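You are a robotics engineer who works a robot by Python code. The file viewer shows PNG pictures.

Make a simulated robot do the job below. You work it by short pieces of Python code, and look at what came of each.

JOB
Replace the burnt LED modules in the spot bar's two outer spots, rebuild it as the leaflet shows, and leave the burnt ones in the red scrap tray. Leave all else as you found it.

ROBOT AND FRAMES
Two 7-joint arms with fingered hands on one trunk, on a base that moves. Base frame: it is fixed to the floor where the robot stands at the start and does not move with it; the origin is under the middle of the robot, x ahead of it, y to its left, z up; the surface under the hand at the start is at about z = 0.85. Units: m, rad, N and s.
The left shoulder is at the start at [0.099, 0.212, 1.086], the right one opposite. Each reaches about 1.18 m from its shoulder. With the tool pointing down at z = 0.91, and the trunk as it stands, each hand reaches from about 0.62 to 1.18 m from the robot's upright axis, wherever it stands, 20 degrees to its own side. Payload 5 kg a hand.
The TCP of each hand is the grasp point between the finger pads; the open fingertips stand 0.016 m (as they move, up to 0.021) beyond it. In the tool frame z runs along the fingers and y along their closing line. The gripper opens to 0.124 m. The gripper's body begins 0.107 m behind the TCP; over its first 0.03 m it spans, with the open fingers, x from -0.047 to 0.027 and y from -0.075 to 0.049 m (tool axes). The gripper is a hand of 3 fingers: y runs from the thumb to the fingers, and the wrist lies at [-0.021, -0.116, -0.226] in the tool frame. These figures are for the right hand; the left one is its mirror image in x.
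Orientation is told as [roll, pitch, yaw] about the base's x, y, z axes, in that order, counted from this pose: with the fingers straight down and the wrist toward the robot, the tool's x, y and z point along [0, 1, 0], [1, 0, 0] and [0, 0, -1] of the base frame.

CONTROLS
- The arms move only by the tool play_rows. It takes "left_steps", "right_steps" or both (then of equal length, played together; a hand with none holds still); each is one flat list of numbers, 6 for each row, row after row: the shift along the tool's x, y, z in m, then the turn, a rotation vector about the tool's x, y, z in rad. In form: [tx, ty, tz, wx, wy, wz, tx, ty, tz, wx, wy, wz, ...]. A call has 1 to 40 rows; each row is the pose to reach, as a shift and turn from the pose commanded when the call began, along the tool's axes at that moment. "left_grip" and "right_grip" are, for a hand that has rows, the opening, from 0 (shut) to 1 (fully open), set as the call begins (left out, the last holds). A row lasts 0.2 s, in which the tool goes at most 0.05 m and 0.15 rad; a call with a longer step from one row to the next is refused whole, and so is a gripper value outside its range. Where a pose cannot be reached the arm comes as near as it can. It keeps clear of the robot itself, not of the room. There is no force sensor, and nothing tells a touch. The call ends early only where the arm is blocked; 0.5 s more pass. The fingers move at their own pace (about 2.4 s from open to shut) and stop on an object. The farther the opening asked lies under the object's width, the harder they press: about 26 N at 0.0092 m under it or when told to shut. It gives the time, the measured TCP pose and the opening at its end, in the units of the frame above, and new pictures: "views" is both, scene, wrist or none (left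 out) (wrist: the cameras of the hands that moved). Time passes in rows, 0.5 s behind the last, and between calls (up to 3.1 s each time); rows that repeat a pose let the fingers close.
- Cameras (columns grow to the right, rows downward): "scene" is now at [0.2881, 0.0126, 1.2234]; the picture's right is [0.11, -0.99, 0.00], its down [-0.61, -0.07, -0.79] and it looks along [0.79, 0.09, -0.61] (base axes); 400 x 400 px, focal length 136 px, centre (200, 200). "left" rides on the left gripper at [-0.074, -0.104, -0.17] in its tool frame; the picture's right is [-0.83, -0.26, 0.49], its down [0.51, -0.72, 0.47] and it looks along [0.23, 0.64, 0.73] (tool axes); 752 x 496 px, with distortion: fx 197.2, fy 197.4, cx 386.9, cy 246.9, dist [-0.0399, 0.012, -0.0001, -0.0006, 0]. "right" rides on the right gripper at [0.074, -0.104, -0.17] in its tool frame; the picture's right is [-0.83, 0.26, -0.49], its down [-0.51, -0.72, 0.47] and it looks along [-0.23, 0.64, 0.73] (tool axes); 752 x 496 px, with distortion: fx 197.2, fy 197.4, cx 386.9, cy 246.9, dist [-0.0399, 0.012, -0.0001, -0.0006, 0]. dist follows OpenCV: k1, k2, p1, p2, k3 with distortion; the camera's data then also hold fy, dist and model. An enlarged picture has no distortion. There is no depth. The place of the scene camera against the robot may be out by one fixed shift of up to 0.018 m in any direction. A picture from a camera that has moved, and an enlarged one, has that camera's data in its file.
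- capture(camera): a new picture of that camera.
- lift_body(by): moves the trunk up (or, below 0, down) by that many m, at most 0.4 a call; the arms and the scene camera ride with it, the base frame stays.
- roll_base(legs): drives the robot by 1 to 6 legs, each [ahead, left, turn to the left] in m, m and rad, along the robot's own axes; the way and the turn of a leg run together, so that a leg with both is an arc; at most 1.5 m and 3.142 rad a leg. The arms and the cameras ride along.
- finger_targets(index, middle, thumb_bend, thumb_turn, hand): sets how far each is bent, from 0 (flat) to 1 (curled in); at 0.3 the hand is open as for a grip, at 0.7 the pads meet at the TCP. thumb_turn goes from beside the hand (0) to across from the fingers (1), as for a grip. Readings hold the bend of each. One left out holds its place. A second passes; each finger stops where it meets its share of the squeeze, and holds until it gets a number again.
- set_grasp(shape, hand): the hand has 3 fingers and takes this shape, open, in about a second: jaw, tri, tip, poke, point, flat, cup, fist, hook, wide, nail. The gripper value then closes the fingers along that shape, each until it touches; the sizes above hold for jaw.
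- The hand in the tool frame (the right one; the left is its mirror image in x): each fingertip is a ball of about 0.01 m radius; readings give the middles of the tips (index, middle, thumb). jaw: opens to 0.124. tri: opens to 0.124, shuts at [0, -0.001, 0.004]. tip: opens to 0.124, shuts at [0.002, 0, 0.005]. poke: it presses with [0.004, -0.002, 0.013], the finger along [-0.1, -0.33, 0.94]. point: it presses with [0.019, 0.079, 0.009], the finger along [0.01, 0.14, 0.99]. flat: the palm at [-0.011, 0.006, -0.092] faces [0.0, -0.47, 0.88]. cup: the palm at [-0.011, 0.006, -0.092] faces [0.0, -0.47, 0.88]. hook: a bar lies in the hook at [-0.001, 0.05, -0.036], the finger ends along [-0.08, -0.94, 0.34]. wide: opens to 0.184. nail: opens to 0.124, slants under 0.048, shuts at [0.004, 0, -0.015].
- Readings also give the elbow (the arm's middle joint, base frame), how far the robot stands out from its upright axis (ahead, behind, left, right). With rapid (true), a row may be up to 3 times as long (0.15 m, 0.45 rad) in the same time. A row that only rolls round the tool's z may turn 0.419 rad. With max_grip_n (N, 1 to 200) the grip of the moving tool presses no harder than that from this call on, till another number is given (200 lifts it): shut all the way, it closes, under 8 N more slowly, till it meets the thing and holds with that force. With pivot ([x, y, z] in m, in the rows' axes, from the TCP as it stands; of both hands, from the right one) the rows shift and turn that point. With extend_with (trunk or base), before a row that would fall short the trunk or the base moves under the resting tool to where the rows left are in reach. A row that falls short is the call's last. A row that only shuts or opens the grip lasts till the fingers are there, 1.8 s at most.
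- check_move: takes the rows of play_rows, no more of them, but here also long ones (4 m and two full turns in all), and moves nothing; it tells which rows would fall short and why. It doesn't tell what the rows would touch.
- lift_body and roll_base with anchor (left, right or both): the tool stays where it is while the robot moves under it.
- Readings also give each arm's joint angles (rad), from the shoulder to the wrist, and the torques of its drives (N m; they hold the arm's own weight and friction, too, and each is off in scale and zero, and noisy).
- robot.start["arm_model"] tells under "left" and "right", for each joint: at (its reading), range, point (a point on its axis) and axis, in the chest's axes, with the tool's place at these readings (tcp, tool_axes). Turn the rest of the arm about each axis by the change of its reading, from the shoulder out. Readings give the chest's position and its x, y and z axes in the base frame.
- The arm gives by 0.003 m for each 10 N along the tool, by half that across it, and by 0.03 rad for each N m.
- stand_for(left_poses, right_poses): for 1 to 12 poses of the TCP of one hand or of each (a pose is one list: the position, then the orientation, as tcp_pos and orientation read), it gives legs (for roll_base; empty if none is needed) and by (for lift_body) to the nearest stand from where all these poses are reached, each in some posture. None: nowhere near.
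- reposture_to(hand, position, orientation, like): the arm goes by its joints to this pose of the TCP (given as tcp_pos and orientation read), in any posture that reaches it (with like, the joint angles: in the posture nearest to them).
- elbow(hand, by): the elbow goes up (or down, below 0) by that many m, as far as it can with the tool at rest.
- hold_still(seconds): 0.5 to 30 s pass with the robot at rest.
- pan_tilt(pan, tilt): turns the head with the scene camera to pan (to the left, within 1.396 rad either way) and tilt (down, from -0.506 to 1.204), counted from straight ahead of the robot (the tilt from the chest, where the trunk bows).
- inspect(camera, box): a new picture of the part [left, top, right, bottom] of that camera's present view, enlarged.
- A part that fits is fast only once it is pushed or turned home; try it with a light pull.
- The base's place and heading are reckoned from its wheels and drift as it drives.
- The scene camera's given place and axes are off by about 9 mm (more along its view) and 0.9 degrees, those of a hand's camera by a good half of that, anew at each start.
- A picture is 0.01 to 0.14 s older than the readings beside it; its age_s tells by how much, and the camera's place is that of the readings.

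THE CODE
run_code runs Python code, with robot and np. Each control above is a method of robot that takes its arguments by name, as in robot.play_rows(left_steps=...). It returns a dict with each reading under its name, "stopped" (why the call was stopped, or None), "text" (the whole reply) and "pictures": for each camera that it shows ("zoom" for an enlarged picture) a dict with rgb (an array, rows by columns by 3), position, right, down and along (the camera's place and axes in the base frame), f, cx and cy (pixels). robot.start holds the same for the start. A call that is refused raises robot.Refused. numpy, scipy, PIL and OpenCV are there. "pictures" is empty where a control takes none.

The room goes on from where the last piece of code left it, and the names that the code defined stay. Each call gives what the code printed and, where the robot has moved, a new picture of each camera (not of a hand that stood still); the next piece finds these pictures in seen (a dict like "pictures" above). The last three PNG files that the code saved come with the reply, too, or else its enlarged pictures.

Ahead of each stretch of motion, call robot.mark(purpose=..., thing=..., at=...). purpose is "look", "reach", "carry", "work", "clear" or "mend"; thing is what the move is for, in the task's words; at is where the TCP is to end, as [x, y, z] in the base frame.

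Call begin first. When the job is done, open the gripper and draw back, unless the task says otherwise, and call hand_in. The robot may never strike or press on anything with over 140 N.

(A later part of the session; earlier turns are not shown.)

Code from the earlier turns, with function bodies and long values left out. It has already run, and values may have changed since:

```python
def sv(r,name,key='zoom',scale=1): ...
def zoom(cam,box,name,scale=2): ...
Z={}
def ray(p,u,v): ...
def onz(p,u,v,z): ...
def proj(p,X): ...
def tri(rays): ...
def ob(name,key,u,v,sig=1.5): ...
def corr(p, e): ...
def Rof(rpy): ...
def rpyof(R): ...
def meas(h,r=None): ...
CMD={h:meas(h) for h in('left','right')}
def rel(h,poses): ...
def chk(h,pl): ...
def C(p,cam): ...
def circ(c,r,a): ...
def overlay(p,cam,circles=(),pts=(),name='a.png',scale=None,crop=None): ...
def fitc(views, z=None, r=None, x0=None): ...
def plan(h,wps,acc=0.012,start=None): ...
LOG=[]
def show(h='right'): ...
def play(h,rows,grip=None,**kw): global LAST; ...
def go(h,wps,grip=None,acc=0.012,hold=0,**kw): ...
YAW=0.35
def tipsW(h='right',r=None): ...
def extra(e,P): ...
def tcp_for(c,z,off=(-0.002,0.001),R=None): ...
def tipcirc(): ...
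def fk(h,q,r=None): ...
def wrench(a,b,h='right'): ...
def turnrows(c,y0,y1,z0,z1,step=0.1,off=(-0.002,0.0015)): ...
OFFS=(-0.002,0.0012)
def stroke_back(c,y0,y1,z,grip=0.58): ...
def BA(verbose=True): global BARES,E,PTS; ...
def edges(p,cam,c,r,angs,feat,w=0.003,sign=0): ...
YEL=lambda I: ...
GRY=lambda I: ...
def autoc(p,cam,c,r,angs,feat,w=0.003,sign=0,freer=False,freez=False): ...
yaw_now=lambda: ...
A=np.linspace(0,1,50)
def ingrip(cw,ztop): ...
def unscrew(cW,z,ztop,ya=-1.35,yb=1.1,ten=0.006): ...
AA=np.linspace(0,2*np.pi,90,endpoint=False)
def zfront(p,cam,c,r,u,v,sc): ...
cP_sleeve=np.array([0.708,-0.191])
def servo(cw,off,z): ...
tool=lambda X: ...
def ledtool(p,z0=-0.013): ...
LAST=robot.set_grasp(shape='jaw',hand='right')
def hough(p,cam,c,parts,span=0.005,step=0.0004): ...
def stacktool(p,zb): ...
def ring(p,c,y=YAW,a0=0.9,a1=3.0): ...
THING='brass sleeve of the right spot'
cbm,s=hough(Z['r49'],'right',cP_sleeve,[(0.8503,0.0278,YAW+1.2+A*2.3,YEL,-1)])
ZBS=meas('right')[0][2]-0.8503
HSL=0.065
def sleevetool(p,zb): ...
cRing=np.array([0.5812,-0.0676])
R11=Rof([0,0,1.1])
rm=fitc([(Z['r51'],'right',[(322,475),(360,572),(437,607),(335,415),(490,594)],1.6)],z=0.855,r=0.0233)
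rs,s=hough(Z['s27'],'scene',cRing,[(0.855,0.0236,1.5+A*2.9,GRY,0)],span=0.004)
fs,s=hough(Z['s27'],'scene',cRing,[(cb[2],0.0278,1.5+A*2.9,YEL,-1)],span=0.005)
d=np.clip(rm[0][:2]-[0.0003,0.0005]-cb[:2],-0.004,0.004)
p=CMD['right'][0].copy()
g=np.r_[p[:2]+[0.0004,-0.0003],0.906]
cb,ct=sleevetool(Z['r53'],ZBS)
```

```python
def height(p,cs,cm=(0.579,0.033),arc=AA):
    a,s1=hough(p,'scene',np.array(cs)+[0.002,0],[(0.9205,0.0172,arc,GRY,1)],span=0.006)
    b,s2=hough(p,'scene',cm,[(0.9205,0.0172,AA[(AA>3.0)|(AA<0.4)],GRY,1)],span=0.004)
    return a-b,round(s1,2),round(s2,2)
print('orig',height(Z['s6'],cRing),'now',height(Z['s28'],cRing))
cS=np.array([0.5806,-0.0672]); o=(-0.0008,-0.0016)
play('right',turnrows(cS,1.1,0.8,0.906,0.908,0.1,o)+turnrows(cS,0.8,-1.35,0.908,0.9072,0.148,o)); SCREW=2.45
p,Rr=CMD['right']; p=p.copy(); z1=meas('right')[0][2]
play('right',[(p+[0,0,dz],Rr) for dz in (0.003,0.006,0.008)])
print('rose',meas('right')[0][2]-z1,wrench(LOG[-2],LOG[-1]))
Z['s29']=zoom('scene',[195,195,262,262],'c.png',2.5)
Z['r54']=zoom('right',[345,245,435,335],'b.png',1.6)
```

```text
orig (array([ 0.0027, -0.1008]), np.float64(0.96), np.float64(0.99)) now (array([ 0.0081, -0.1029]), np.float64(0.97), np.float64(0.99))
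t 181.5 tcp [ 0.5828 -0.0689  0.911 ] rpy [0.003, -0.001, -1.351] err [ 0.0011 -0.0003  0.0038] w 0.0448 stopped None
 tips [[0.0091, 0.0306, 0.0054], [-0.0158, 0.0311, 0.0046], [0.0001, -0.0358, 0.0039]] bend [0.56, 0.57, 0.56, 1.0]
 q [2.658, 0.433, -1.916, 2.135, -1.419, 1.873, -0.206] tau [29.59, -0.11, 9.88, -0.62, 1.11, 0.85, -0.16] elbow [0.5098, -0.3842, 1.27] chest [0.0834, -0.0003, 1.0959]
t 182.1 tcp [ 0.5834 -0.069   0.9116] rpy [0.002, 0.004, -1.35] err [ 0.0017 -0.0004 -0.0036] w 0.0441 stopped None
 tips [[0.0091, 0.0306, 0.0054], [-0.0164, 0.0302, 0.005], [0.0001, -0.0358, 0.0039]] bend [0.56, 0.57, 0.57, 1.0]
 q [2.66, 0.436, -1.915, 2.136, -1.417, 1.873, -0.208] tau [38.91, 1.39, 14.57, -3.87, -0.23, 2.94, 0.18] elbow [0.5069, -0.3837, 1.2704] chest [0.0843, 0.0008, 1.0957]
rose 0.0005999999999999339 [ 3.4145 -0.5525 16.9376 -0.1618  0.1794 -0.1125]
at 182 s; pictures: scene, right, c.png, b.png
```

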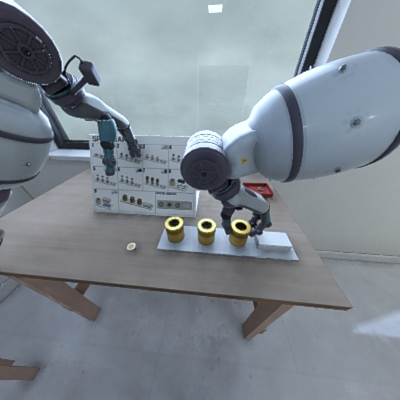

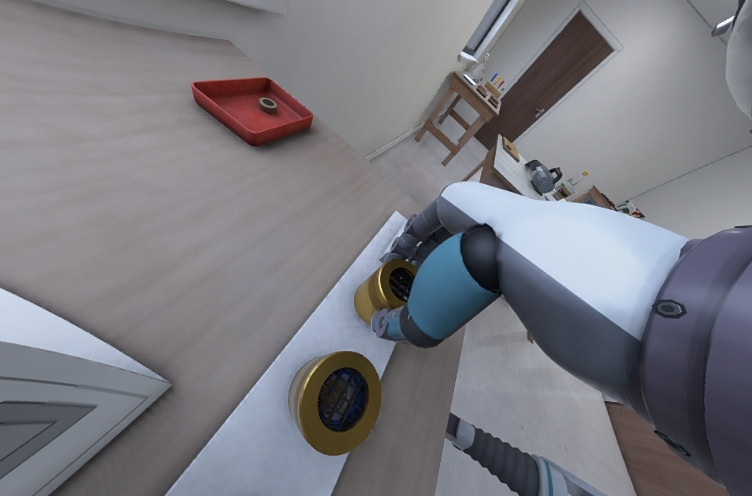

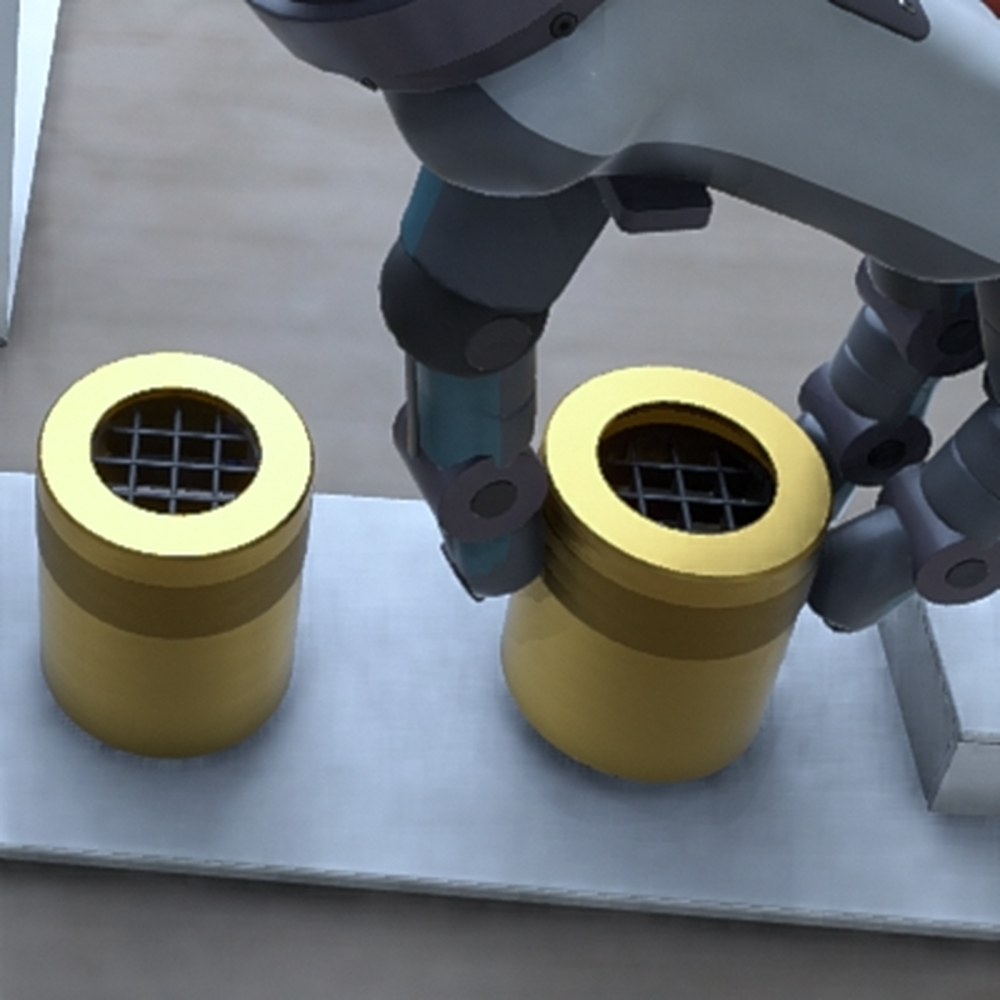

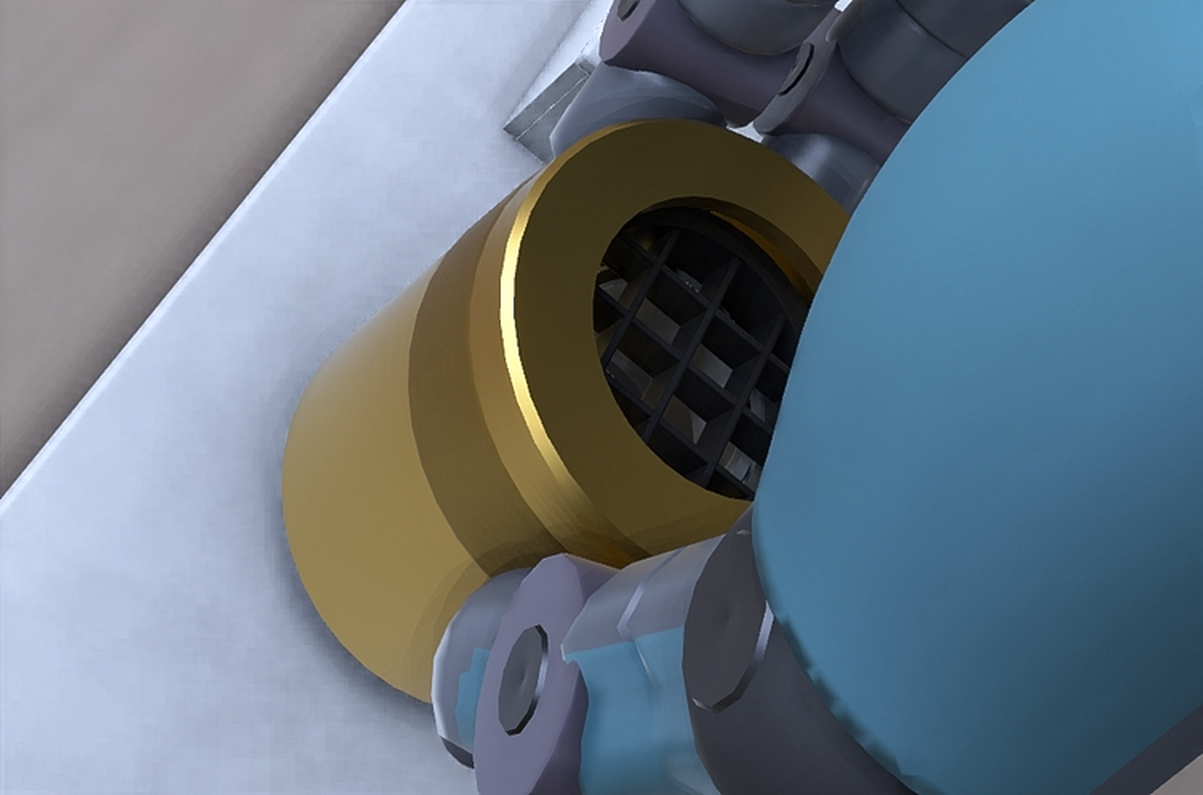

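```python
def screw(c,cW,ztop,ya=1.1,yb=-1.35,N=20,press=0.001,back=True):
    global SCREW
    z=ztop-0.018
    if back:
        robot.mark(purpose='reach',thing=THING,at=list(tcp_for(c,z)))
        stroke_back(c,yaw_now(),ya,z)
        robot.mark(purpose='work',thing=THING,at=list(tcp_for(c,z-press)))
        play('right',[CMD['right']],grip=0.0,max_grip_n=N)
    t0=np.array(LAST['right_fingertips']); l0=LOG[-1]
    cc,off=ingrip(cW,ztop); o=tuple(off[:2])
    if np.hypot(off[0]-OFFS[0],off[1]-OFFS[1])>0.003: o=OFFS
    y0=yaw_now(); z0=CMD['right'][0][2]
    play('right',turnrows(c,y0,yb,z0,z-press-(ya-yb)/(2*np.pi)*0.002,0.148,o))
    SCREW+=y0-yb
    t1=np.array(LAST['right_fingertips'])
    lag=LAST['right_orientation'][2]-yb
    print('>>> SCREW',round(SCREW,2),'lag',round(lag,4),'dtips x',(t1-t0)[:,0],'ez',meas('right')[0][2]-CMD['right'][0][2])
    return lag,(t1-t0)[:,0]
cRing=np.array([0.5812,-0.0676])
for k in range(3):
    ztop=0.921+(19-SCREW)/(2*np.pi)*0.002
    lag,dt=screw(cS,cS+[0.0009,-0.0004],ztop)
    p=zoom('scene',[195,195,262,262],'s%d.png'%k,2.5)
    print('height',height(p,cRing))
    if abs(lag)>0.015 or abs(dt).max()>0.002: break
```

```text
every row is in reach
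right fingertips at the last pose, as now bent (base frame): [[0.585, -0.036, 0.903], [0.607, -0.048, 0.903], [0.562, -0.1, 0.904]]
t 185.9 tcp [ 0.579  -0.0672  0.9078] rpy [-0.004, -0.001, 1.101] err [ 0.0007  0.0002 -0.0005] w 0.0727 stopped None
 tips [[0.0079, 0.0453, 0.0049], [-0.0149, 0.0455, 0.0036], [-0.001, -0.0467, 0.0045]] bend [0.47, 0.47, 0.47, 1.0]
 q [2.583, 0.974, -1.883, 2.285, -1.548, 0.805, -2.913] tau [29.27, -5.02, 15.26, -2.52, 0.03, -1.31, 0.23] elbow [0.3791, -0.5873, 1.1871] chest [0.0832, -0.0, 1.0972]
t 187.6 tcp [ 0.5789 -0.0688  0.9074] rpy [0.0, -0.001, 1.098] err [ 0.0006 -0.0014 -0.0009] w 0.0482 stopped None
 tips [[0.0089, 0.0346, 0.0055], [-0.0162, 0.0341, 0.0042], [-0.0009, -0.0333, 0.0023]] bend [0.54, 0.55, 0.55, 1.0]
 q [2.581, 0.974, -1.883, 2.283, -1.546, 0.805, -2.913] tau [29.7, -5.59, 15.31, -2.56, -0.08, -1.05, 0.18] elbow [0.3791, -0.5902, 1.1863] chest [0.0834, -0.0002, 1.0972]
centre [ 0.5825 -0.0665  0.9263] off [-0.0022  0.0037 -0.0189] 0.00011607069710729487
t 191.5 tcp [ 0.5828 -0.0645  0.9071] rpy [-0.003, -0.004, -1.349] err [ 0.0009 -0.0014  0.0006] w 0.0468 stopped None
 tips [[0.0076, 0.0354, 0.0055], [-0.0166, 0.0341, 0.005], [-0.0009, -0.0333, 0.0023]] bend [0.54, 0.55, 0.55, 1.0]
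 q [2.639, 0.421, -1.915, 2.129, -1.424, 1.876, -0.201] tau [34.61, -1.5, 13.48, -2.57, 0.2, 0.33, 0.01] elbow [0.5136, -0.377, 1.2657] chest [0.0822, -0.0005, 1.098]
>>> SCREW 4.9 lag 0.001 dtips x [-0.0013 -0.0004  0.    ] ez 0.0006118306048085165
height (array([ 0.0064, -0.1023]), np.float64(0.97), np.float64(0.99))
every row is in reach
right fingertips at the last pose, as now bent (base frame): [[0.587, -0.033, 0.902], [0.608, -0.045, 0.902], [0.564, -0.097, 0.904]]
t 195.1 tcp [ 0.5801 -0.0679  0.9064] rpy [-0.001, 0.001, 1.103] err [ 0.0018 -0.0005 -0.0011] w 0.0709 stopped None
 tips [[0.0087, 0.046, 0.0048], [-0.0162, 0.045, 0.0049], [0.0001, -0.0473, 0.0022]] bend [0.46, 0.47, 0.48, 1.0]
 q [2.599, 0.97, -1.904, 2.281, -1.539, 0.794, -2.92] tau [29.88, -4.78, 15.3, -2.29, 0.01, -1.19, 0.23] elbow [0.3772, -0.5876, 1.1883] chest [0.0834, 0.0003, 1.0978]
t 197.0 tcp [ 0.5787 -0.0676  0.9067] rpy [0.003, 0.002, 1.098] err [ 0.0004 -0.0002 -0.0008] w 0.0469 stopped None
 tips [[0.0089, 0.0333, 0.0053], [-0.0155, 0.0335, 0.0043], [0.0003, -0.034, 0.0028]] bend [0.55, 0.55, 0.55, 1.0]
 q [2.599, 0.969, -1.904, 2.281, -1.538, 0.794, -2.915] tau [30.51, -4.87, 14.73, -2.46, 0.03, -0.6, 0.14] elbow [0.3772, -0.5876, 1.1883] chest [0.0834, 0.0005, 1.0978]
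centre [ 0.5831 -0.0674  0.9255] off [-0.0038  0.0021 -0.0188] 0.0001196488542460454
t 200.8 tcp [ 0.5841 -0.0657  0.9078] rpy [0.005, -0.003, -1.35] err [ 0.0003 -0.0014  0.0021] w 0.0456 stopped None
 tips [[0.0089, 0.0333, 0.0053], [-0.0158, 0.0329, 0.0055], [0.0003, -0.034, 0.0028]] bend [0.55, 0.55, 0.55, 1.0]
 q [2.649, 0.424, -1.923, 2.133, -1.426, 1.868, -0.195] tau [35.08, -1.33, 14.25, -3.13, -0.2, -0.14, 0.01] elbow [0.5088, -0.377, 1.2695] chest [0.0833, 0.0002, 1.0977]
>>> SCREW 7.35 lag 0.0 dtips x [ 0.     -0.0003  0.    ] ez 0.0020916898259588645
height (array([ 0.0057, -0.1021]), np.float64(0.97), np.float64(0.99))
every row is in reach
right fingertips at the last pose, as now bent (base frame): [[0.586, -0.034, 0.901], [0.608, -0.046, 0.901], [0.563, -0.098, 0.903]]
t 204.4 tcp [ 0.5793 -0.0672  0.9073] rpy [-0.003, 0.0, 1.102] err [0.001  0.0002 0.0006] w 0.0716 stopped None
 tips [[0.009, 0.0446, 0.0046], [-0.0156, 0.045, 0.0053], [0.0007, -0.0472, 0.0028]] bend [0.47, 0.47, 0.47, 1.0]
 q [2.602, 0.97, -1.909, 2.281, -1.541, 0.789, -2.92] tau [29.49, -5.93, 15.2, -2.44, 0.02, -1.35, 0.23] elbow [0.378, -0.5887, 1.1908] chest [0.0833, 0.0003, 1.0978]
t 206.2 tcp [ 0.5795 -0.0682  0.9061] rpy [0.002, 0.0, 1.099] err [ 0.0012 -0.0008 -0.0006] w 0.0451 stopped None
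 tips [[0.0086, 0.0325, 0.0048], [-0.0163, 0.0323, 0.0043], [-0.0002, -0.0344, 0.0045]] bend [0.55, 0.55, 0.56, 1.0]
 q [2.601, 0.969, -1.909, 2.279, -1.539, 0.789, -2.916] tau [29.95, -4.58, 14.58, -2.27, 0.09, -0.59, 0.13] elbow [0.378, -0.5887, 1.1908] chest [0.0832, 0.0004, 1.0978]
centre [ 0.581  -0.0661  0.9247] off [-0.0003  0.0025 -0.0186] 7.98057126488172e-05
t 210.1 tcp [ 0.5832 -0.066   0.9042] rpy [0.005, -0.001, -1.355] err [ 0.0028 -0.0013 -0.0007] w 0.0456 stopped None
 tips [[0.0089, 0.0333, 0.0051], [-0.0151, 0.0327, 0.0048], [0.0009, -0.034, 0.0028]] bend [0.55, 0.55, 0.55, 1.0]
 q [2.648, 0.422, -1.929, 2.136, -1.426, 1.862, -0.19] tau [33.64, -1.24, 13.4, -0.63, 1.4, 0.66, -0.2] elbow [0.509, -0.3784, 1.2704] chest [0.0839, 0.0004, 1.0999]
>>> SCREW 9.8 lag -0.005 dtips x [0.0003 0.0012 0.0011] ez -0.0007284509528908689
height (array([ 0.005 , -0.1019]), np.float64(0.98), np.float64(0.99))
at 210 s; pictures: scene, right, s0.png, s1.png, s2.png
```

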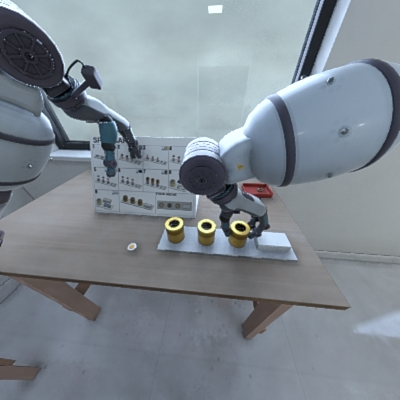

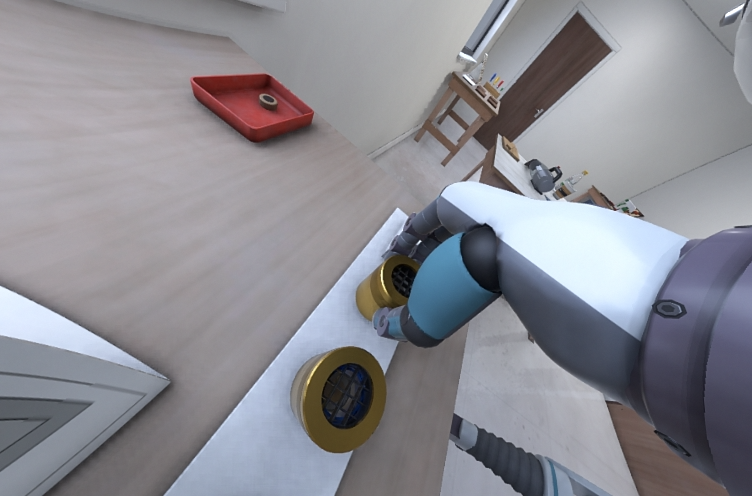

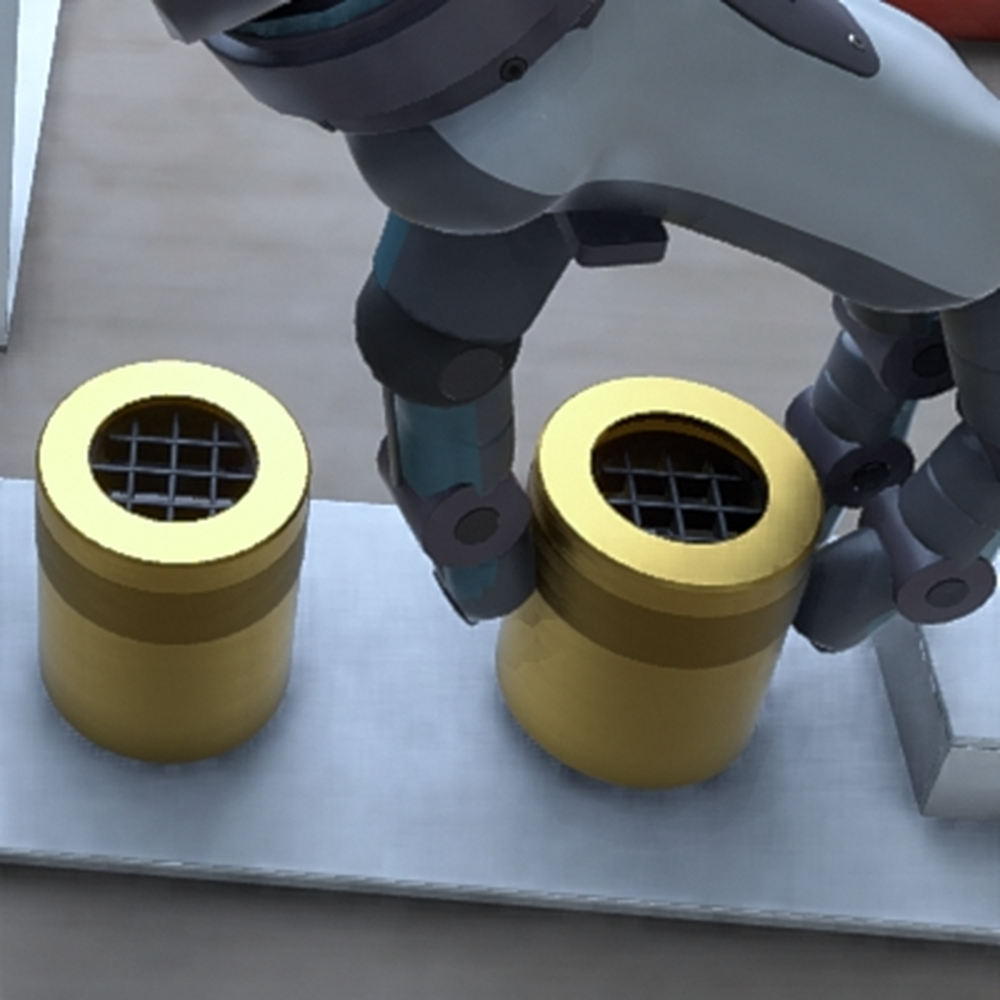

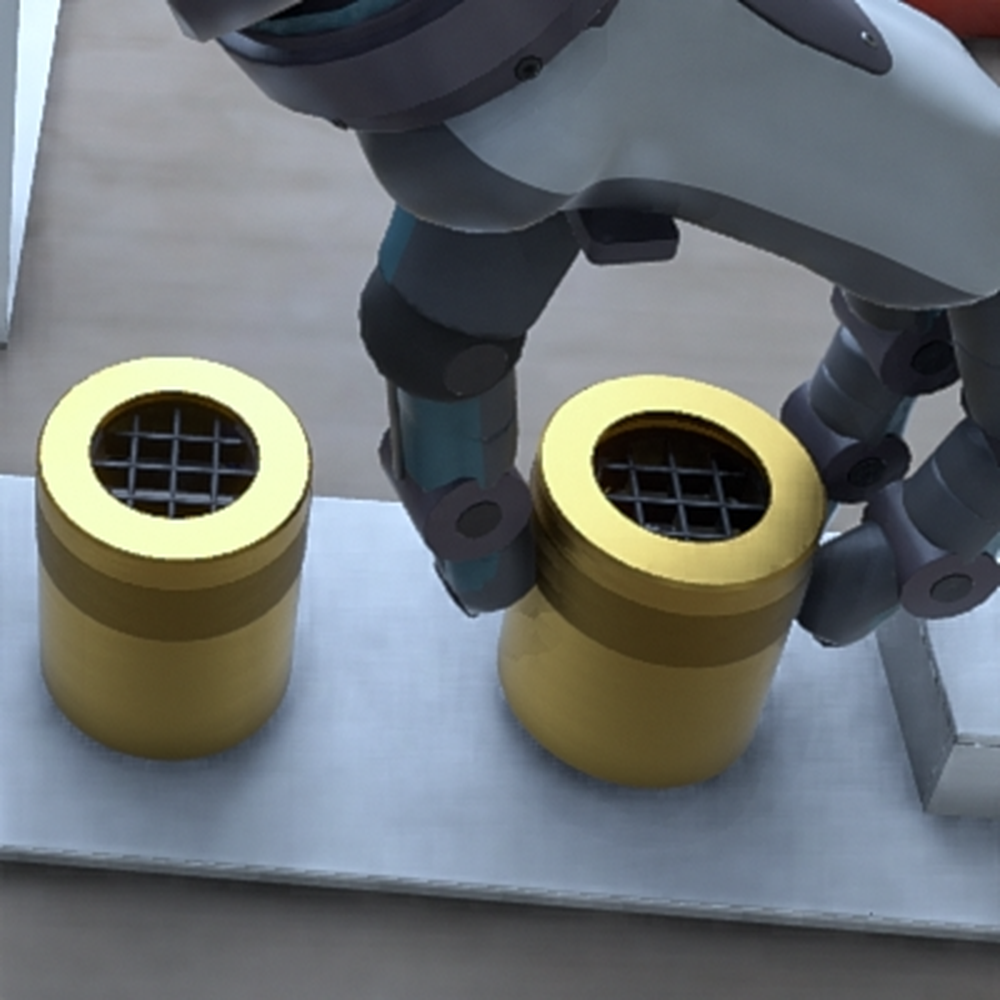

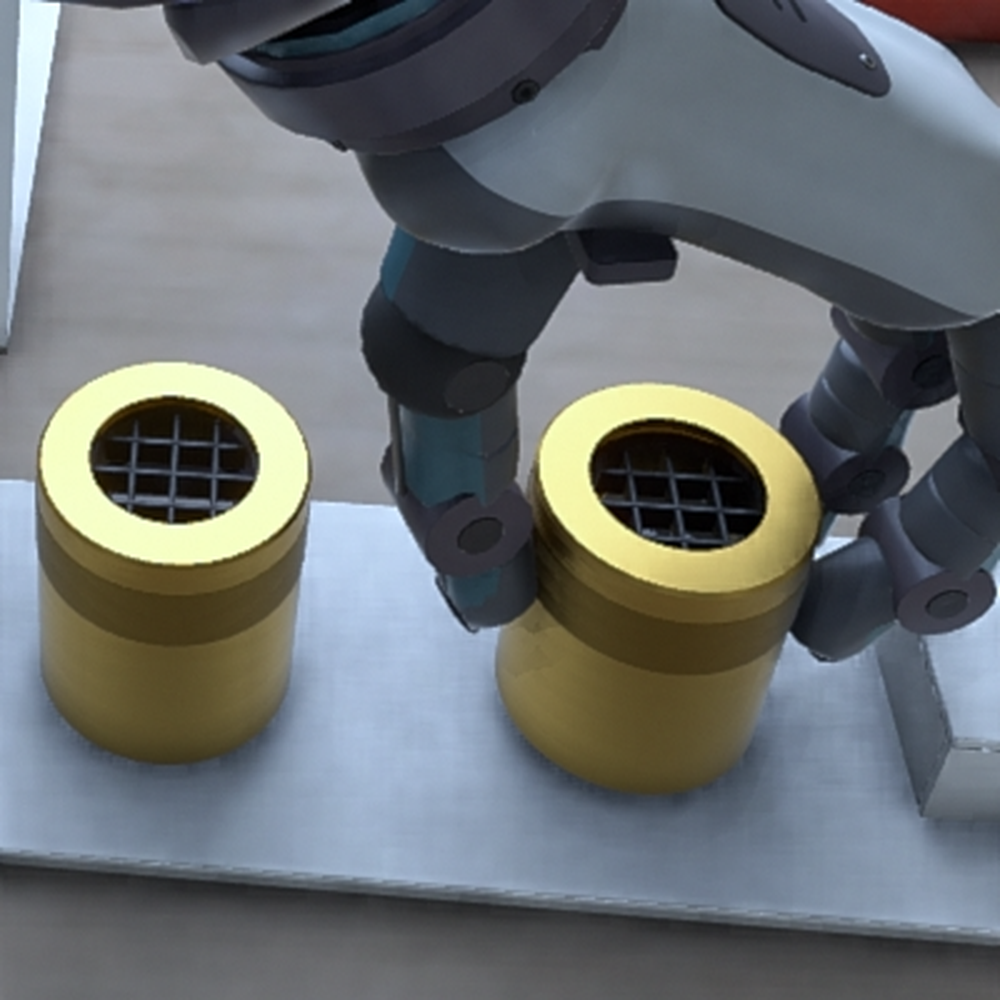

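```python
def screw(c,ztop,ya=1.1,yb=-1.35,N=20,press=0.001,back=True,step=0.148):
    global SCREW,T0,L0
    z=ztop-0.018
    if back:
        robot.mark(purpose='reach',thing=THING,at=list(tcp_for(c,z)))
        stroke_back(c,yaw_now(),ya,z)
        robot.mark(purpose='work',thing=THING,at=list(tcp_for(c,z-press)))
        play('right',[CMD['right']],grip=0.0,max_grip_n=N)
        T0=np.array(LAST['right_fingertips']); L0=LOG[-1]
    y0=yaw_now(); z0=CMD['right'][0][2]
    play('right',turnrows(c,y0,yb,z0,z-press-(ya-yb)/(2*np.pi)*0.002,step,(-0.002,0.0018)))
    SCREW+=y0-yb
    t1=np.array(LAST['right_fingertips'])
    lag=LAST['right_orientation'][2]-yb
    print('>>> SCREW',round(SCREW,2),'lag',round(lag,4),'dtips x',(t1-T0)[:,0],'ez',meas('right')[0][2]-CMD['right'][0][2])
    return lag,(t1-T0)[:,0]
for k in range(2):
    ztop=0.921+(18-SCREW)/(2*np.pi)*0.002
    lag,dt=screw(cS,ztop)
    p=zoom('scene',[195,195,262,262],'s%d.png'%k,2.5)
    print('height',height(p,cRing))
    if abs(lag)>0.015 or abs(dt).max()>0.0025: break
```

```text
every row is in reach
right fingertips at the last pose, as now bent (base frame): [[0.585, -0.034, 0.9], [0.607, -0.045, 0.9], [0.563, -0.098, 0.902]]
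t 213.6 tcp [ 0.5793 -0.0681  0.905 ] rpy [-0.007, -0.001, 1.105] err [ 0.001  -0.0007 -0.0006] w 0.0714 stopped None
 tips [[0.0094, 0.0448, 0.0053], [-0.0164, 0.0455, 0.0043], [0.0007, -0.0478, 0.003]] bend [0.47, 0.47, 0.48, 1.0]
 q [2.595, 0.97, -1.906, 2.285, -1.55, 0.792, -2.916] tau [29.53, -5.17, 15.43, -2.24, -0.04, -1.38, 0.18] elbow [0.3796, -0.5873, 1.1923] chest [0.0837, 0.0002, 1.0989]
t 215.5 tcp [ 0.5794 -0.0676  0.9065] rpy [-0.002, -0.001, 1.099] err [ 0.0011 -0.0002  0.0009] w 0.0455 stopped None
 tips [[0.009, 0.033, 0.0048], [-0.0151, 0.0325, 0.0054], [0.0002, -0.0354, 0.0041]] bend [0.55, 0.55, 0.55, 1.0]
 q [2.594, 0.969, -1.906, 2.281, -1.548, 0.791, -2.911] tau [30.31, -5.41, 14.62, -1.55, 0.24, -0.73, 0.2] elbow [0.3802, -0.5855, 1.1889] chest [0.0838, 0.0006, 1.0989]
t 219.4 tcp [ 0.5819 -0.0665  0.9062] rpy [0.002, -0.003, -1.351] err [-0.0003 -0.0015  0.0024] w 0.0452 stopped None
 tips [[0.009, 0.033, 0.0048], [-0.0155, 0.0324, 0.0044], [0.0017, -0.0338, 0.0036]] bend [0.55, 0.56, 0.56, 1.0]
 q [2.648, 0.422, -1.925, 2.135, -1.426, 1.866, -0.194] tau [35.29, 0.19, 13.99, -3.13, 0.02, 0.07, -0.04] elbow [0.5113, -0.3805, 1.2694] chest [0.0836, 0.0002, 1.0985]
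>>> SCREW 12.25 lag -0.001 dtips x [ 0.     -0.0004  0.0015] ez 0.002369718154443201
height (array([ 0.0042, -0.1016]), np.float64(0.98), np.float64(0.99))
every row is in reach
right fingertips at the last pose, as now bent (base frame): [[0.586, -0.034, 0.899], [0.607, -0.047, 0.899], [0.562, -0.098, 0.9]]
t 223.0 tcp [ 0.5803 -0.0679  0.9031] rpy [-0.001, 0.0, 1.1] err [ 0.002  -0.0005 -0.0017] w 0.0711 stopped None
 tips [[0.0092, 0.0458, 0.0052], [-0.0161, 0.0451, 0.0049], [0.0005, -0.0476, 0.0044]] bend [0.47, 0.47, 0.47, 0.99]
 q [2.594, 0.969, -1.913, 2.281, -1.553, 0.785, -2.913] tau [29.7, -5.11, 15.29, -2.37, 0.02, -1.31, 0.26] elbow [0.3778, -0.5888, 1.1931] chest [0.0828, -0.0003, 1.0995]
t 224.8 tcp [ 0.5804 -0.0672  0.9046] rpy [0.002, 0.001, 1.095] err [ 0.0021  0.0002 -0.0002] w 0.0467 stopped None
 tips [[0.0077, 0.0329, 0.0051], [-0.0158, 0.0342, 0.0049], [0.0002, -0.0353, 0.0035]] bend [0.55, 0.55, 0.55, 1.0]
 q [2.594, 0.967, -1.913, 2.281, -1.553, 0.784, -2.908] tau [30.39, -4.67, 14.76, -2.64, 0.07, -0.45, 0.12] elbow [0.3819, -0.5872, 1.191] chest [0.0826, 0.0001, 1.0995]
t 228.7 tcp [ 0.5837 -0.0661  0.903 ] rpy [0.006, -0.001, -1.356] err [ 0.0015 -0.0011 -0.0001] w 0.0465 stopped None
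 tips [[0.009, 0.0317, 0.0049], [-0.0158, 0.0342, 0.0049], [0.0002, -0.0353, 0.0035]] bend [0.55, 0.55, 0.55, 1.0]
 q [2.651, 0.421, -1.934, 2.135, -1.428, 1.857, -0.192] tau [33.63, -1.33, 12.74, -1.82, 0.74, 0.49, -0.08] elbow [0.5085, -0.3742, 1.2707] chest [0.0833, -0.0001, 1.0989]
>>> SCREW 14.7 lag -0.006 dtips x [0.0013 0.     0.    ] ez -5.042262440646539e-05
height (array([ 0.0036, -0.1014]), np.float64(0.99), np.float64(0.99))
at 229 s; pictures: scene, s0.png, s1.png
```

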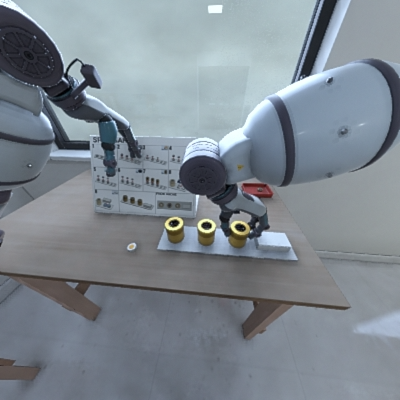

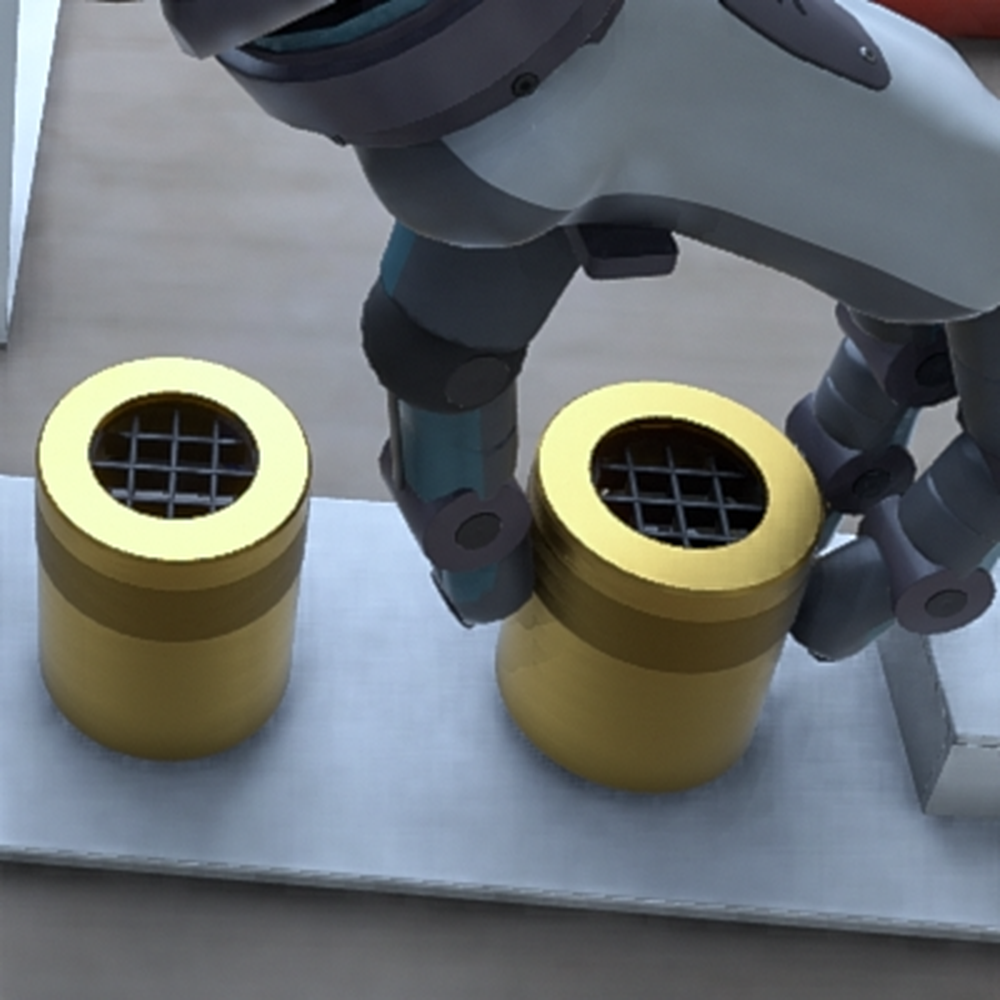

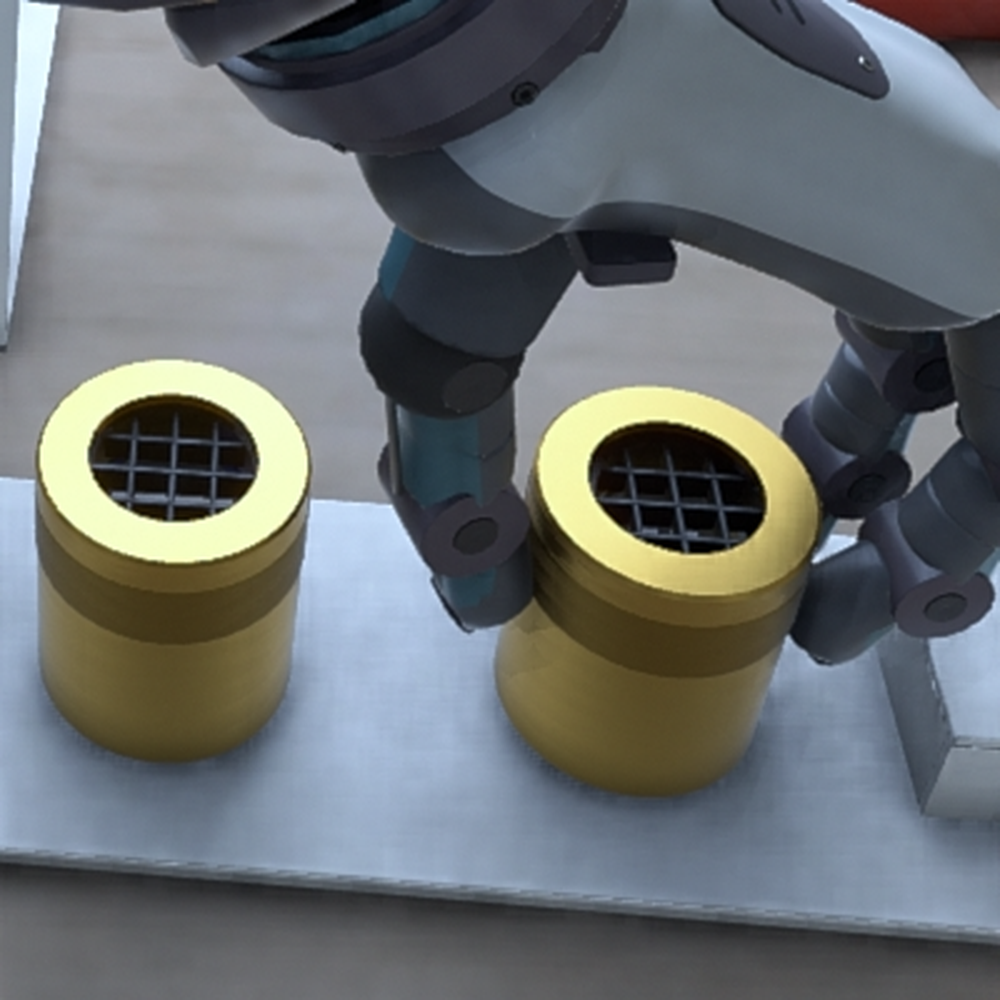

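```python
def staged(c,ztop,stops,N=20,back=True):
    for i,yb in enumerate(stops):
        lag,dt=screw(c,ztop,yb=yb,N=N,back=(back and i==0))
        print('   wrench',wrench(L0,LOG[-1]), 'tau7',LAST['right_joint torques'][6])
        if lag>0.012 or abs(dt).max()>0.0026: print('RESIST'); return True
    return False
ztop=0.921+(18-SCREW)/(2*np.pi)*0.002
res=staged(cS,ztop,[-0.68,-1.02,-1.35])
p=zoom('scene',[195,195,262,262],'s0.png',2.5)
print('height',height(p,cRing))
```

```text
every row is in reach
right fingertips at the last pose, as now bent (base frame): [[0.585, -0.035, 0.899], [0.608, -0.046, 0.899], [0.563, -0.099, 0.901]]
t 232.4 tcp [ 0.5781 -0.0672  0.9049] rpy [0.001, -0.001, 1.104] err [-0.0002  0.0002  0.0008] w 0.0709 stopped None
 tips [[0.0092, 0.0458, 0.005], [-0.0158, 0.0457, 0.0053], [0.0002, -0.0472, 0.0037]] bend [0.47, 0.47, 0.48, 1.0]
 q [2.609, 0.967, -1.922, 2.281, -1.538, 0.782, -2.92] tau [29.47, -5.49, 14.75, -2.51, 0.05, -1.33, 0.23] elbow [0.3761, -0.5843, 1.1927] chest [0.0831, 0.0001, 1.0972]
t 233.9 tcp [ 0.5791 -0.0667  0.9048] rpy [0.003, 0.001, 1.099] err [0.0008 0.0007 0.0007] w 0.048 stopped None
 tips [[0.009, 0.0335, 0.0051], [-0.016, 0.0328, 0.0052], [0.0009, -0.0335, 0.0023]] bend [0.55, 0.55, 0.54, 1.0]
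 q [2.609, 0.965, -1.922, 2.279, -1.536, 0.782, -2.918] tau [30.13, -5.28, 14.93, -2.26, -0.07, -1.02, 0.17] elbow [0.3805, -0.5836, 1.1921] chest [0.0836, 0.0006, 1.0971]
t 237.0 tcp [ 0.5823 -0.0656  0.904 ] rpy [0.002, 0.0, -0.679] err [ 0.0018 -0.0011  0.0015] w 0.0465 stopped None
 tips [[0.009, 0.0335, 0.0051], [-0.016, 0.0328, 0.0052], [0.0006, -0.034, 0.0021]] bend [0.55, 0.55, 0.54, 1.0]
 q [2.628, 0.555, -1.894, 2.328, -1.805, 1.737, -0.75] tau [31.09, -0.27, 13.17, -1.99, -0.26, 0.98, 0.09] elbow [0.4906, -0.434, 1.2543] chest [0.083, 0.0006, 1.1006]
>>> SCREW 16.48 lag 0.001 dtips x [ 0.      0.     -0.0003] ez 0.0015161689730006644
   wrench [ -0.5795 -13.7427   1.9548   1.4322  -0.5265   0.7947] tau7 0.09
t 238.1 tcp [ 0.5834 -0.0656  0.9037] rpy [0.003, -0.003, -1.024] err [ 0.002  -0.001   0.0013] w 0.0461 stopped None
 tips [[0.009, 0.0335, 0.0051], [-0.0154, 0.0321, 0.0048], [0.0006, -0.034, 0.0021]] bend [0.55, 0.55, 0.55, 1.0]
 q [2.601, 0.483, -1.876, 2.232, -1.634, 1.857, -0.456] tau [32.6, -0.56, 12.4, -1.76, 0.23, 0.73, 0.06] elbow [0.5087, -0.4047, 1.2514] chest [0.0825, 0.0006, 1.1006]
>>> SCREW 16.82 lag -0.004 dtips x [ 0.      0.0006 -0.0003] ez 0.0013243943343030917
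   wrench [ -0.9785 -13.4465   2.7756   1.5031  -0.0445   0.6198] tau7 0.06
t 239.0 tcp [ 0.5843 -0.0666  0.9032] rpy [-0.004, -0.003, -1.351] err [ 0.0021 -0.0016  0.0009] w 0.0459 stopped None
 tips [[0.009, 0.0335, 0.0051], [-0.0162, 0.0328, 0.0049], [0.0006, -0.034, 0.0021]] bend [0.55, 0.55, 0.55, 1.0]
 q [2.651, 0.421, -1.934, 2.133, -1.424, 1.857, -0.199] tau [34.22, -0.04, 12.73, -2.46, 0.04, 0.7, 0.1] elbow [0.5097, -0.3737, 1.2702] chest [0.0828, 0.001, 1.0981]
>>> SCREW 17.15 lag -0.001 dtips x [ 0.     -0.0002 -0.0003] ez 0.0009294365967438267
   wrench [  0.0727 -14.0248   5.5223   1.9441   0.236    0.4437] tau7 0.1
height (array([ 0.0028, -0.1012]), np.float64(0.99), np.float64(0.99))
at 239 s; pictures: scene, s0.png
```

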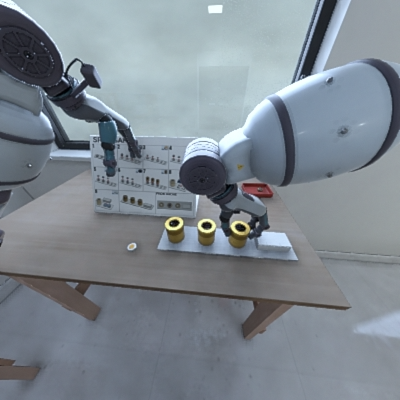

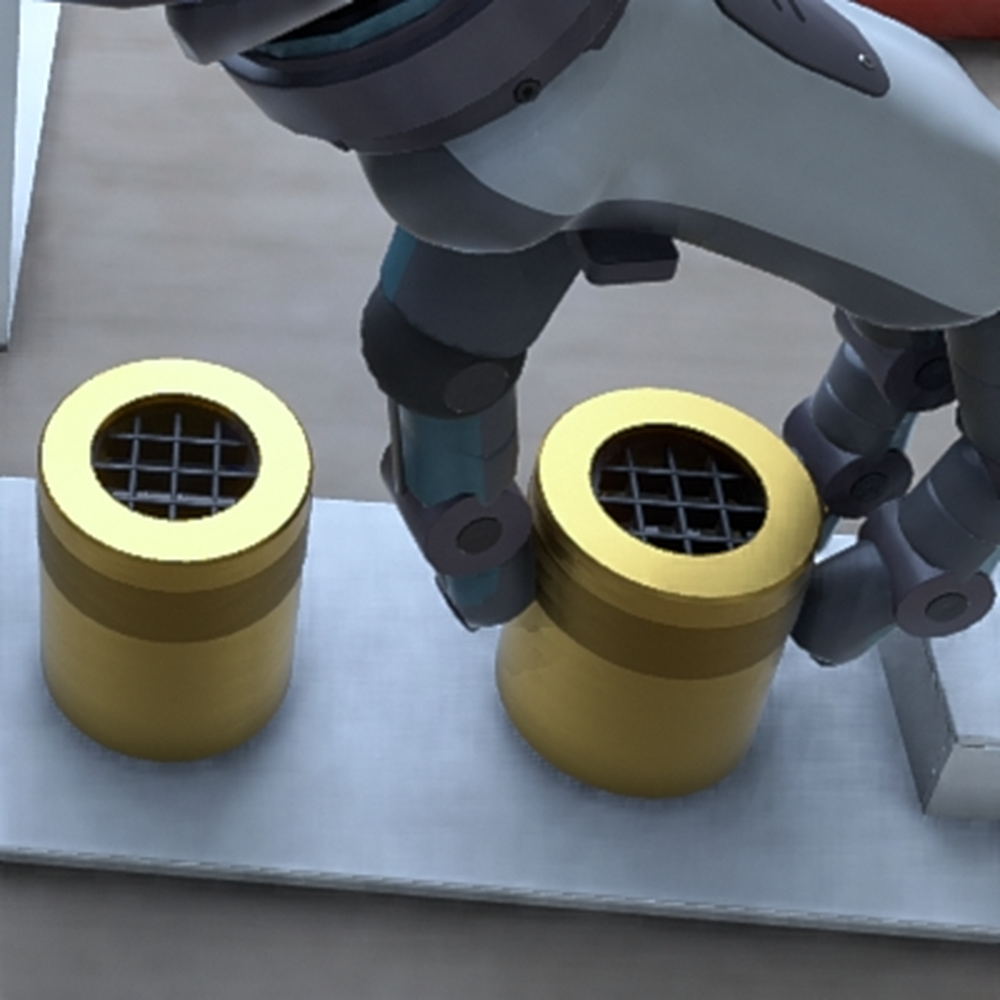

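```python
ztop=0.9212
res=staged(cS,ztop,[0.75,0.42,0.1,-0.22,-0.54,-0.86,-1.18],N=22)
p=zoom('scene',[195,195,262,262],'s0.png',2.5)
print('height',height(p,cRing))
```

```text
every row is in reach
right fingertips at the last pose, as now bent (base frame): [[0.586, -0.034, 0.898], [0.608, -0.046, 0.898], [0.562, -0.098, 0.9]]
t 242.6 tcp [ 0.5794 -0.0677  0.9019] rpy [-0.001, 0.0, 1.103] err [ 0.0011 -0.0003 -0.0013] w 0.0706 stopped None
 tips [[0.0081, 0.0449, 0.0053], [-0.0152, 0.046, 0.0041], [-0.0008, -0.0472, 0.0026]] bend [0.47, 0.46, 0.48, 1.0]
 q [2.601, 0.967, -1.922, 2.283, -1.552, 0.778, -2.913] tau [29.81, -5.02, 15.54, -2.43, -0.03, -1.18, 0.13] elbow [0.378, -0.5863, 1.1903] chest [0.0828, -0.0, 1.0979]
t 244.2 tcp [ 0.5796 -0.0676  0.902 ] rpy [0.004, 0.001, 1.098] err [ 0.0013 -0.0002 -0.0012] w 0.0473 stopped None
 tips [[0.0087, 0.0342, 0.0044], [-0.0164, 0.0322, 0.0054], [0.0007, -0.0345, 0.0025]] bend [0.55, 0.55, 0.54, 1.0]
 q [2.601, 0.967, -1.922, 2.281, -1.55, 0.778, -2.911] tau [29.88, -5.53, 14.84, -1.84, 0.05, -0.98, 0.26] elbow [0.378, -0.5863, 1.1903] chest [0.0826, 0.0003, 1.0979]
t 245.4 tcp [ 0.5796 -0.0658  0.9023] rpy [-0.002, 0.0, 0.752] err [0.0017 0.0012 0.0002] w 0.047 stopped None
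 tips [[0.0087, 0.0342, 0.0044], [-0.0165, 0.0324, 0.0044], [0.0007, -0.0345, 0.0025]] bend [0.55, 0.55, 0.55, 1.0]
 q [2.646, 0.942, -1.944, 2.367, -1.859, 0.888, -2.33] tau [28.59, -4.58, 14.33, -2.05, -0.32, -0.66, 0.2] elbow [0.3832, -0.5769, 1.2016] chest [0.0841, 0.0011, 1.0959]
>>> SCREW 17.5 lag 0.002 dtips x [ 0.     -0.0001  0.    ] ez 0.00021140846016431958
   wrench [-0.2368 -1.8617 -2.4176  0.4022 -0.6041 -0.1504] tau7 0.2
t 246.4 tcp [ 0.5795 -0.0659  0.9026] rpy [0.0, -0.004, 0.42] err [0.0014 0.0002 0.0006] w 0.047 stopped None
 tips [[0.0087, 0.0342, 0.0044], [-0.0165, 0.0324, 0.0044], [0.0007, -0.0345, 0.0025]] bend [0.55, 0.55, 0.55, 1.0]
 q [2.635, 0.887, -1.927, 2.421, -2.03, 1.091, -1.873] tau [27.61, -5.08, 12.62, -1.12, -0.23, -0.34, 0.05] elbow [0.4017, -0.5618, 1.2121] chest [0.0839, 0.0009, 1.0976]
>>> SCREW 17.83 lag 0.0 dtips x [ 0.     -0.0001  0.    ] ez 0.0006164507226049665
   wrench [-1.2829 -1.9601 -6.1042  0.259  -1.1593 -0.1299] tau7 0.05
t 247.3 tcp [ 0.58   -0.0656  0.9025] rpy [0.002, -0.004, 0.097] err [ 0.0014 -0.0002  0.0006] w 0.047 stopped None
 tips [[0.0087, 0.0342, 0.0044], [-0.0165, 0.0324, 0.0044], [0.0007, -0.0345, 0.0025]] bend [0.55, 0.55, 0.55, 1.0]
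 q [2.637, 0.794, -1.915, 2.438, -2.061, 1.316, -1.501] tau [29.34, -3.2, 11.91, -0.64, -0.15, -0.14, -0.02] elbow [0.4313, -0.5309, 1.2251] chest [0.084, 0.0009, 1.0978]
>>> SCREW 18.15 lag -0.003 dtips x [ 0.     -0.0001  0.    ] ez 0.0006183098861837211
   wrench [-2.6419 -8.861  -4.6315  1.313  -1.4047  0.627 ] tau7 -0.02
t 248.3 tcp [ 0.5806 -0.0656  0.9018] rpy [0.006, 0.0, -0.22] err [ 0.0013 -0.0007  0.    ] w 0.047 stopped None
 tips [[0.0087, 0.0342, 0.0044], [-0.0165, 0.0324, 0.0044], [0.0007, -0.0345, 0.0025]] bend [0.55, 0.55, 0.55, 1.0]
 q [2.644, 0.691, -1.906, 2.416, -1.99, 1.515, -1.175] tau [29.69, -2.55, 11.61, -1.01, -0.01, 0.79, 0.05] elbow [0.4568, -0.4952, 1.242] chest [0.0828, 0.0001, 1.0968]
>>> SCREW 18.47 lag 0.0 dtips x [ 0.     -0.0001  0.    ] ez 2.016904976265277e-05
   wrench [ -2.002  -10.1826  -3.3023   0.7227  -1.2507   0.39  ] tau7 0.05
t 249.3 tcp [ 0.5828 -0.0649  0.9012] rpy [0.003, -0.001, -0.534] err [ 0.0027 -0.0003 -0.0005] w 0.0455 stopped None
 tips [[0.0083, 0.0331, 0.0039], [-0.0154, 0.0333, 0.0045], [-0.0015, -0.0346, 0.0032]] bend [0.54, 0.55, 0.55, 1.0]
 q [2.634, 0.592, -1.895, 2.36, -1.873, 1.677, -0.876] tau [30.88, -1.48, 11.31, -1.53, 0.23, 1.08, 0.11] elbow [0.4818, -0.4545, 1.2507] chest [0.0827, -0.001, 1.0978]
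>>> SCREW 18.79 lag 0.006 dtips x [-0.0004  0.001  -0.0022] ez -0.00047797178665853757
   wrench [ -0.5464 -12.5144  -0.8606   0.8952  -0.5387   0.4982] tau7 0.11
t 250.3 tcp [ 0.5842 -0.0641  0.9024] rpy [0.005, 0.0, -0.839] err [0.0033 0.0004 0.0008] w 0.0451 stopped None
 tips [[0.0088, 0.0321, 0.0048], [-0.0154, 0.0333, 0.0045], [-0.0044, -0.0348, 0.0036]] bend [0.55, 0.55, 0.56, 1.0]
 q [2.616, 0.515, -1.887, 2.285, -1.73, 1.796, -0.606] tau [32.18, -0.57, 11.66, -1.09, 0.97, 1.31, 0.4] elbow [0.4989, -0.418, 1.254] chest [0.0832, 0.0011, 1.1006]
>>> SCREW 19.11 lag 0.021 dtips x [ 0.0001  0.001  -0.0051] ez 0.0008238873769201849
   wrench [ -2.7266 -14.0322   2.8032   1.236   -0.0908   0.1231] tau7 0.4
RESIST
height (array([ 0.0022, -0.1013]), np.float64(0.79), np.float64(0.99))
at 250 s; pictures: scene, right, s0.png
```

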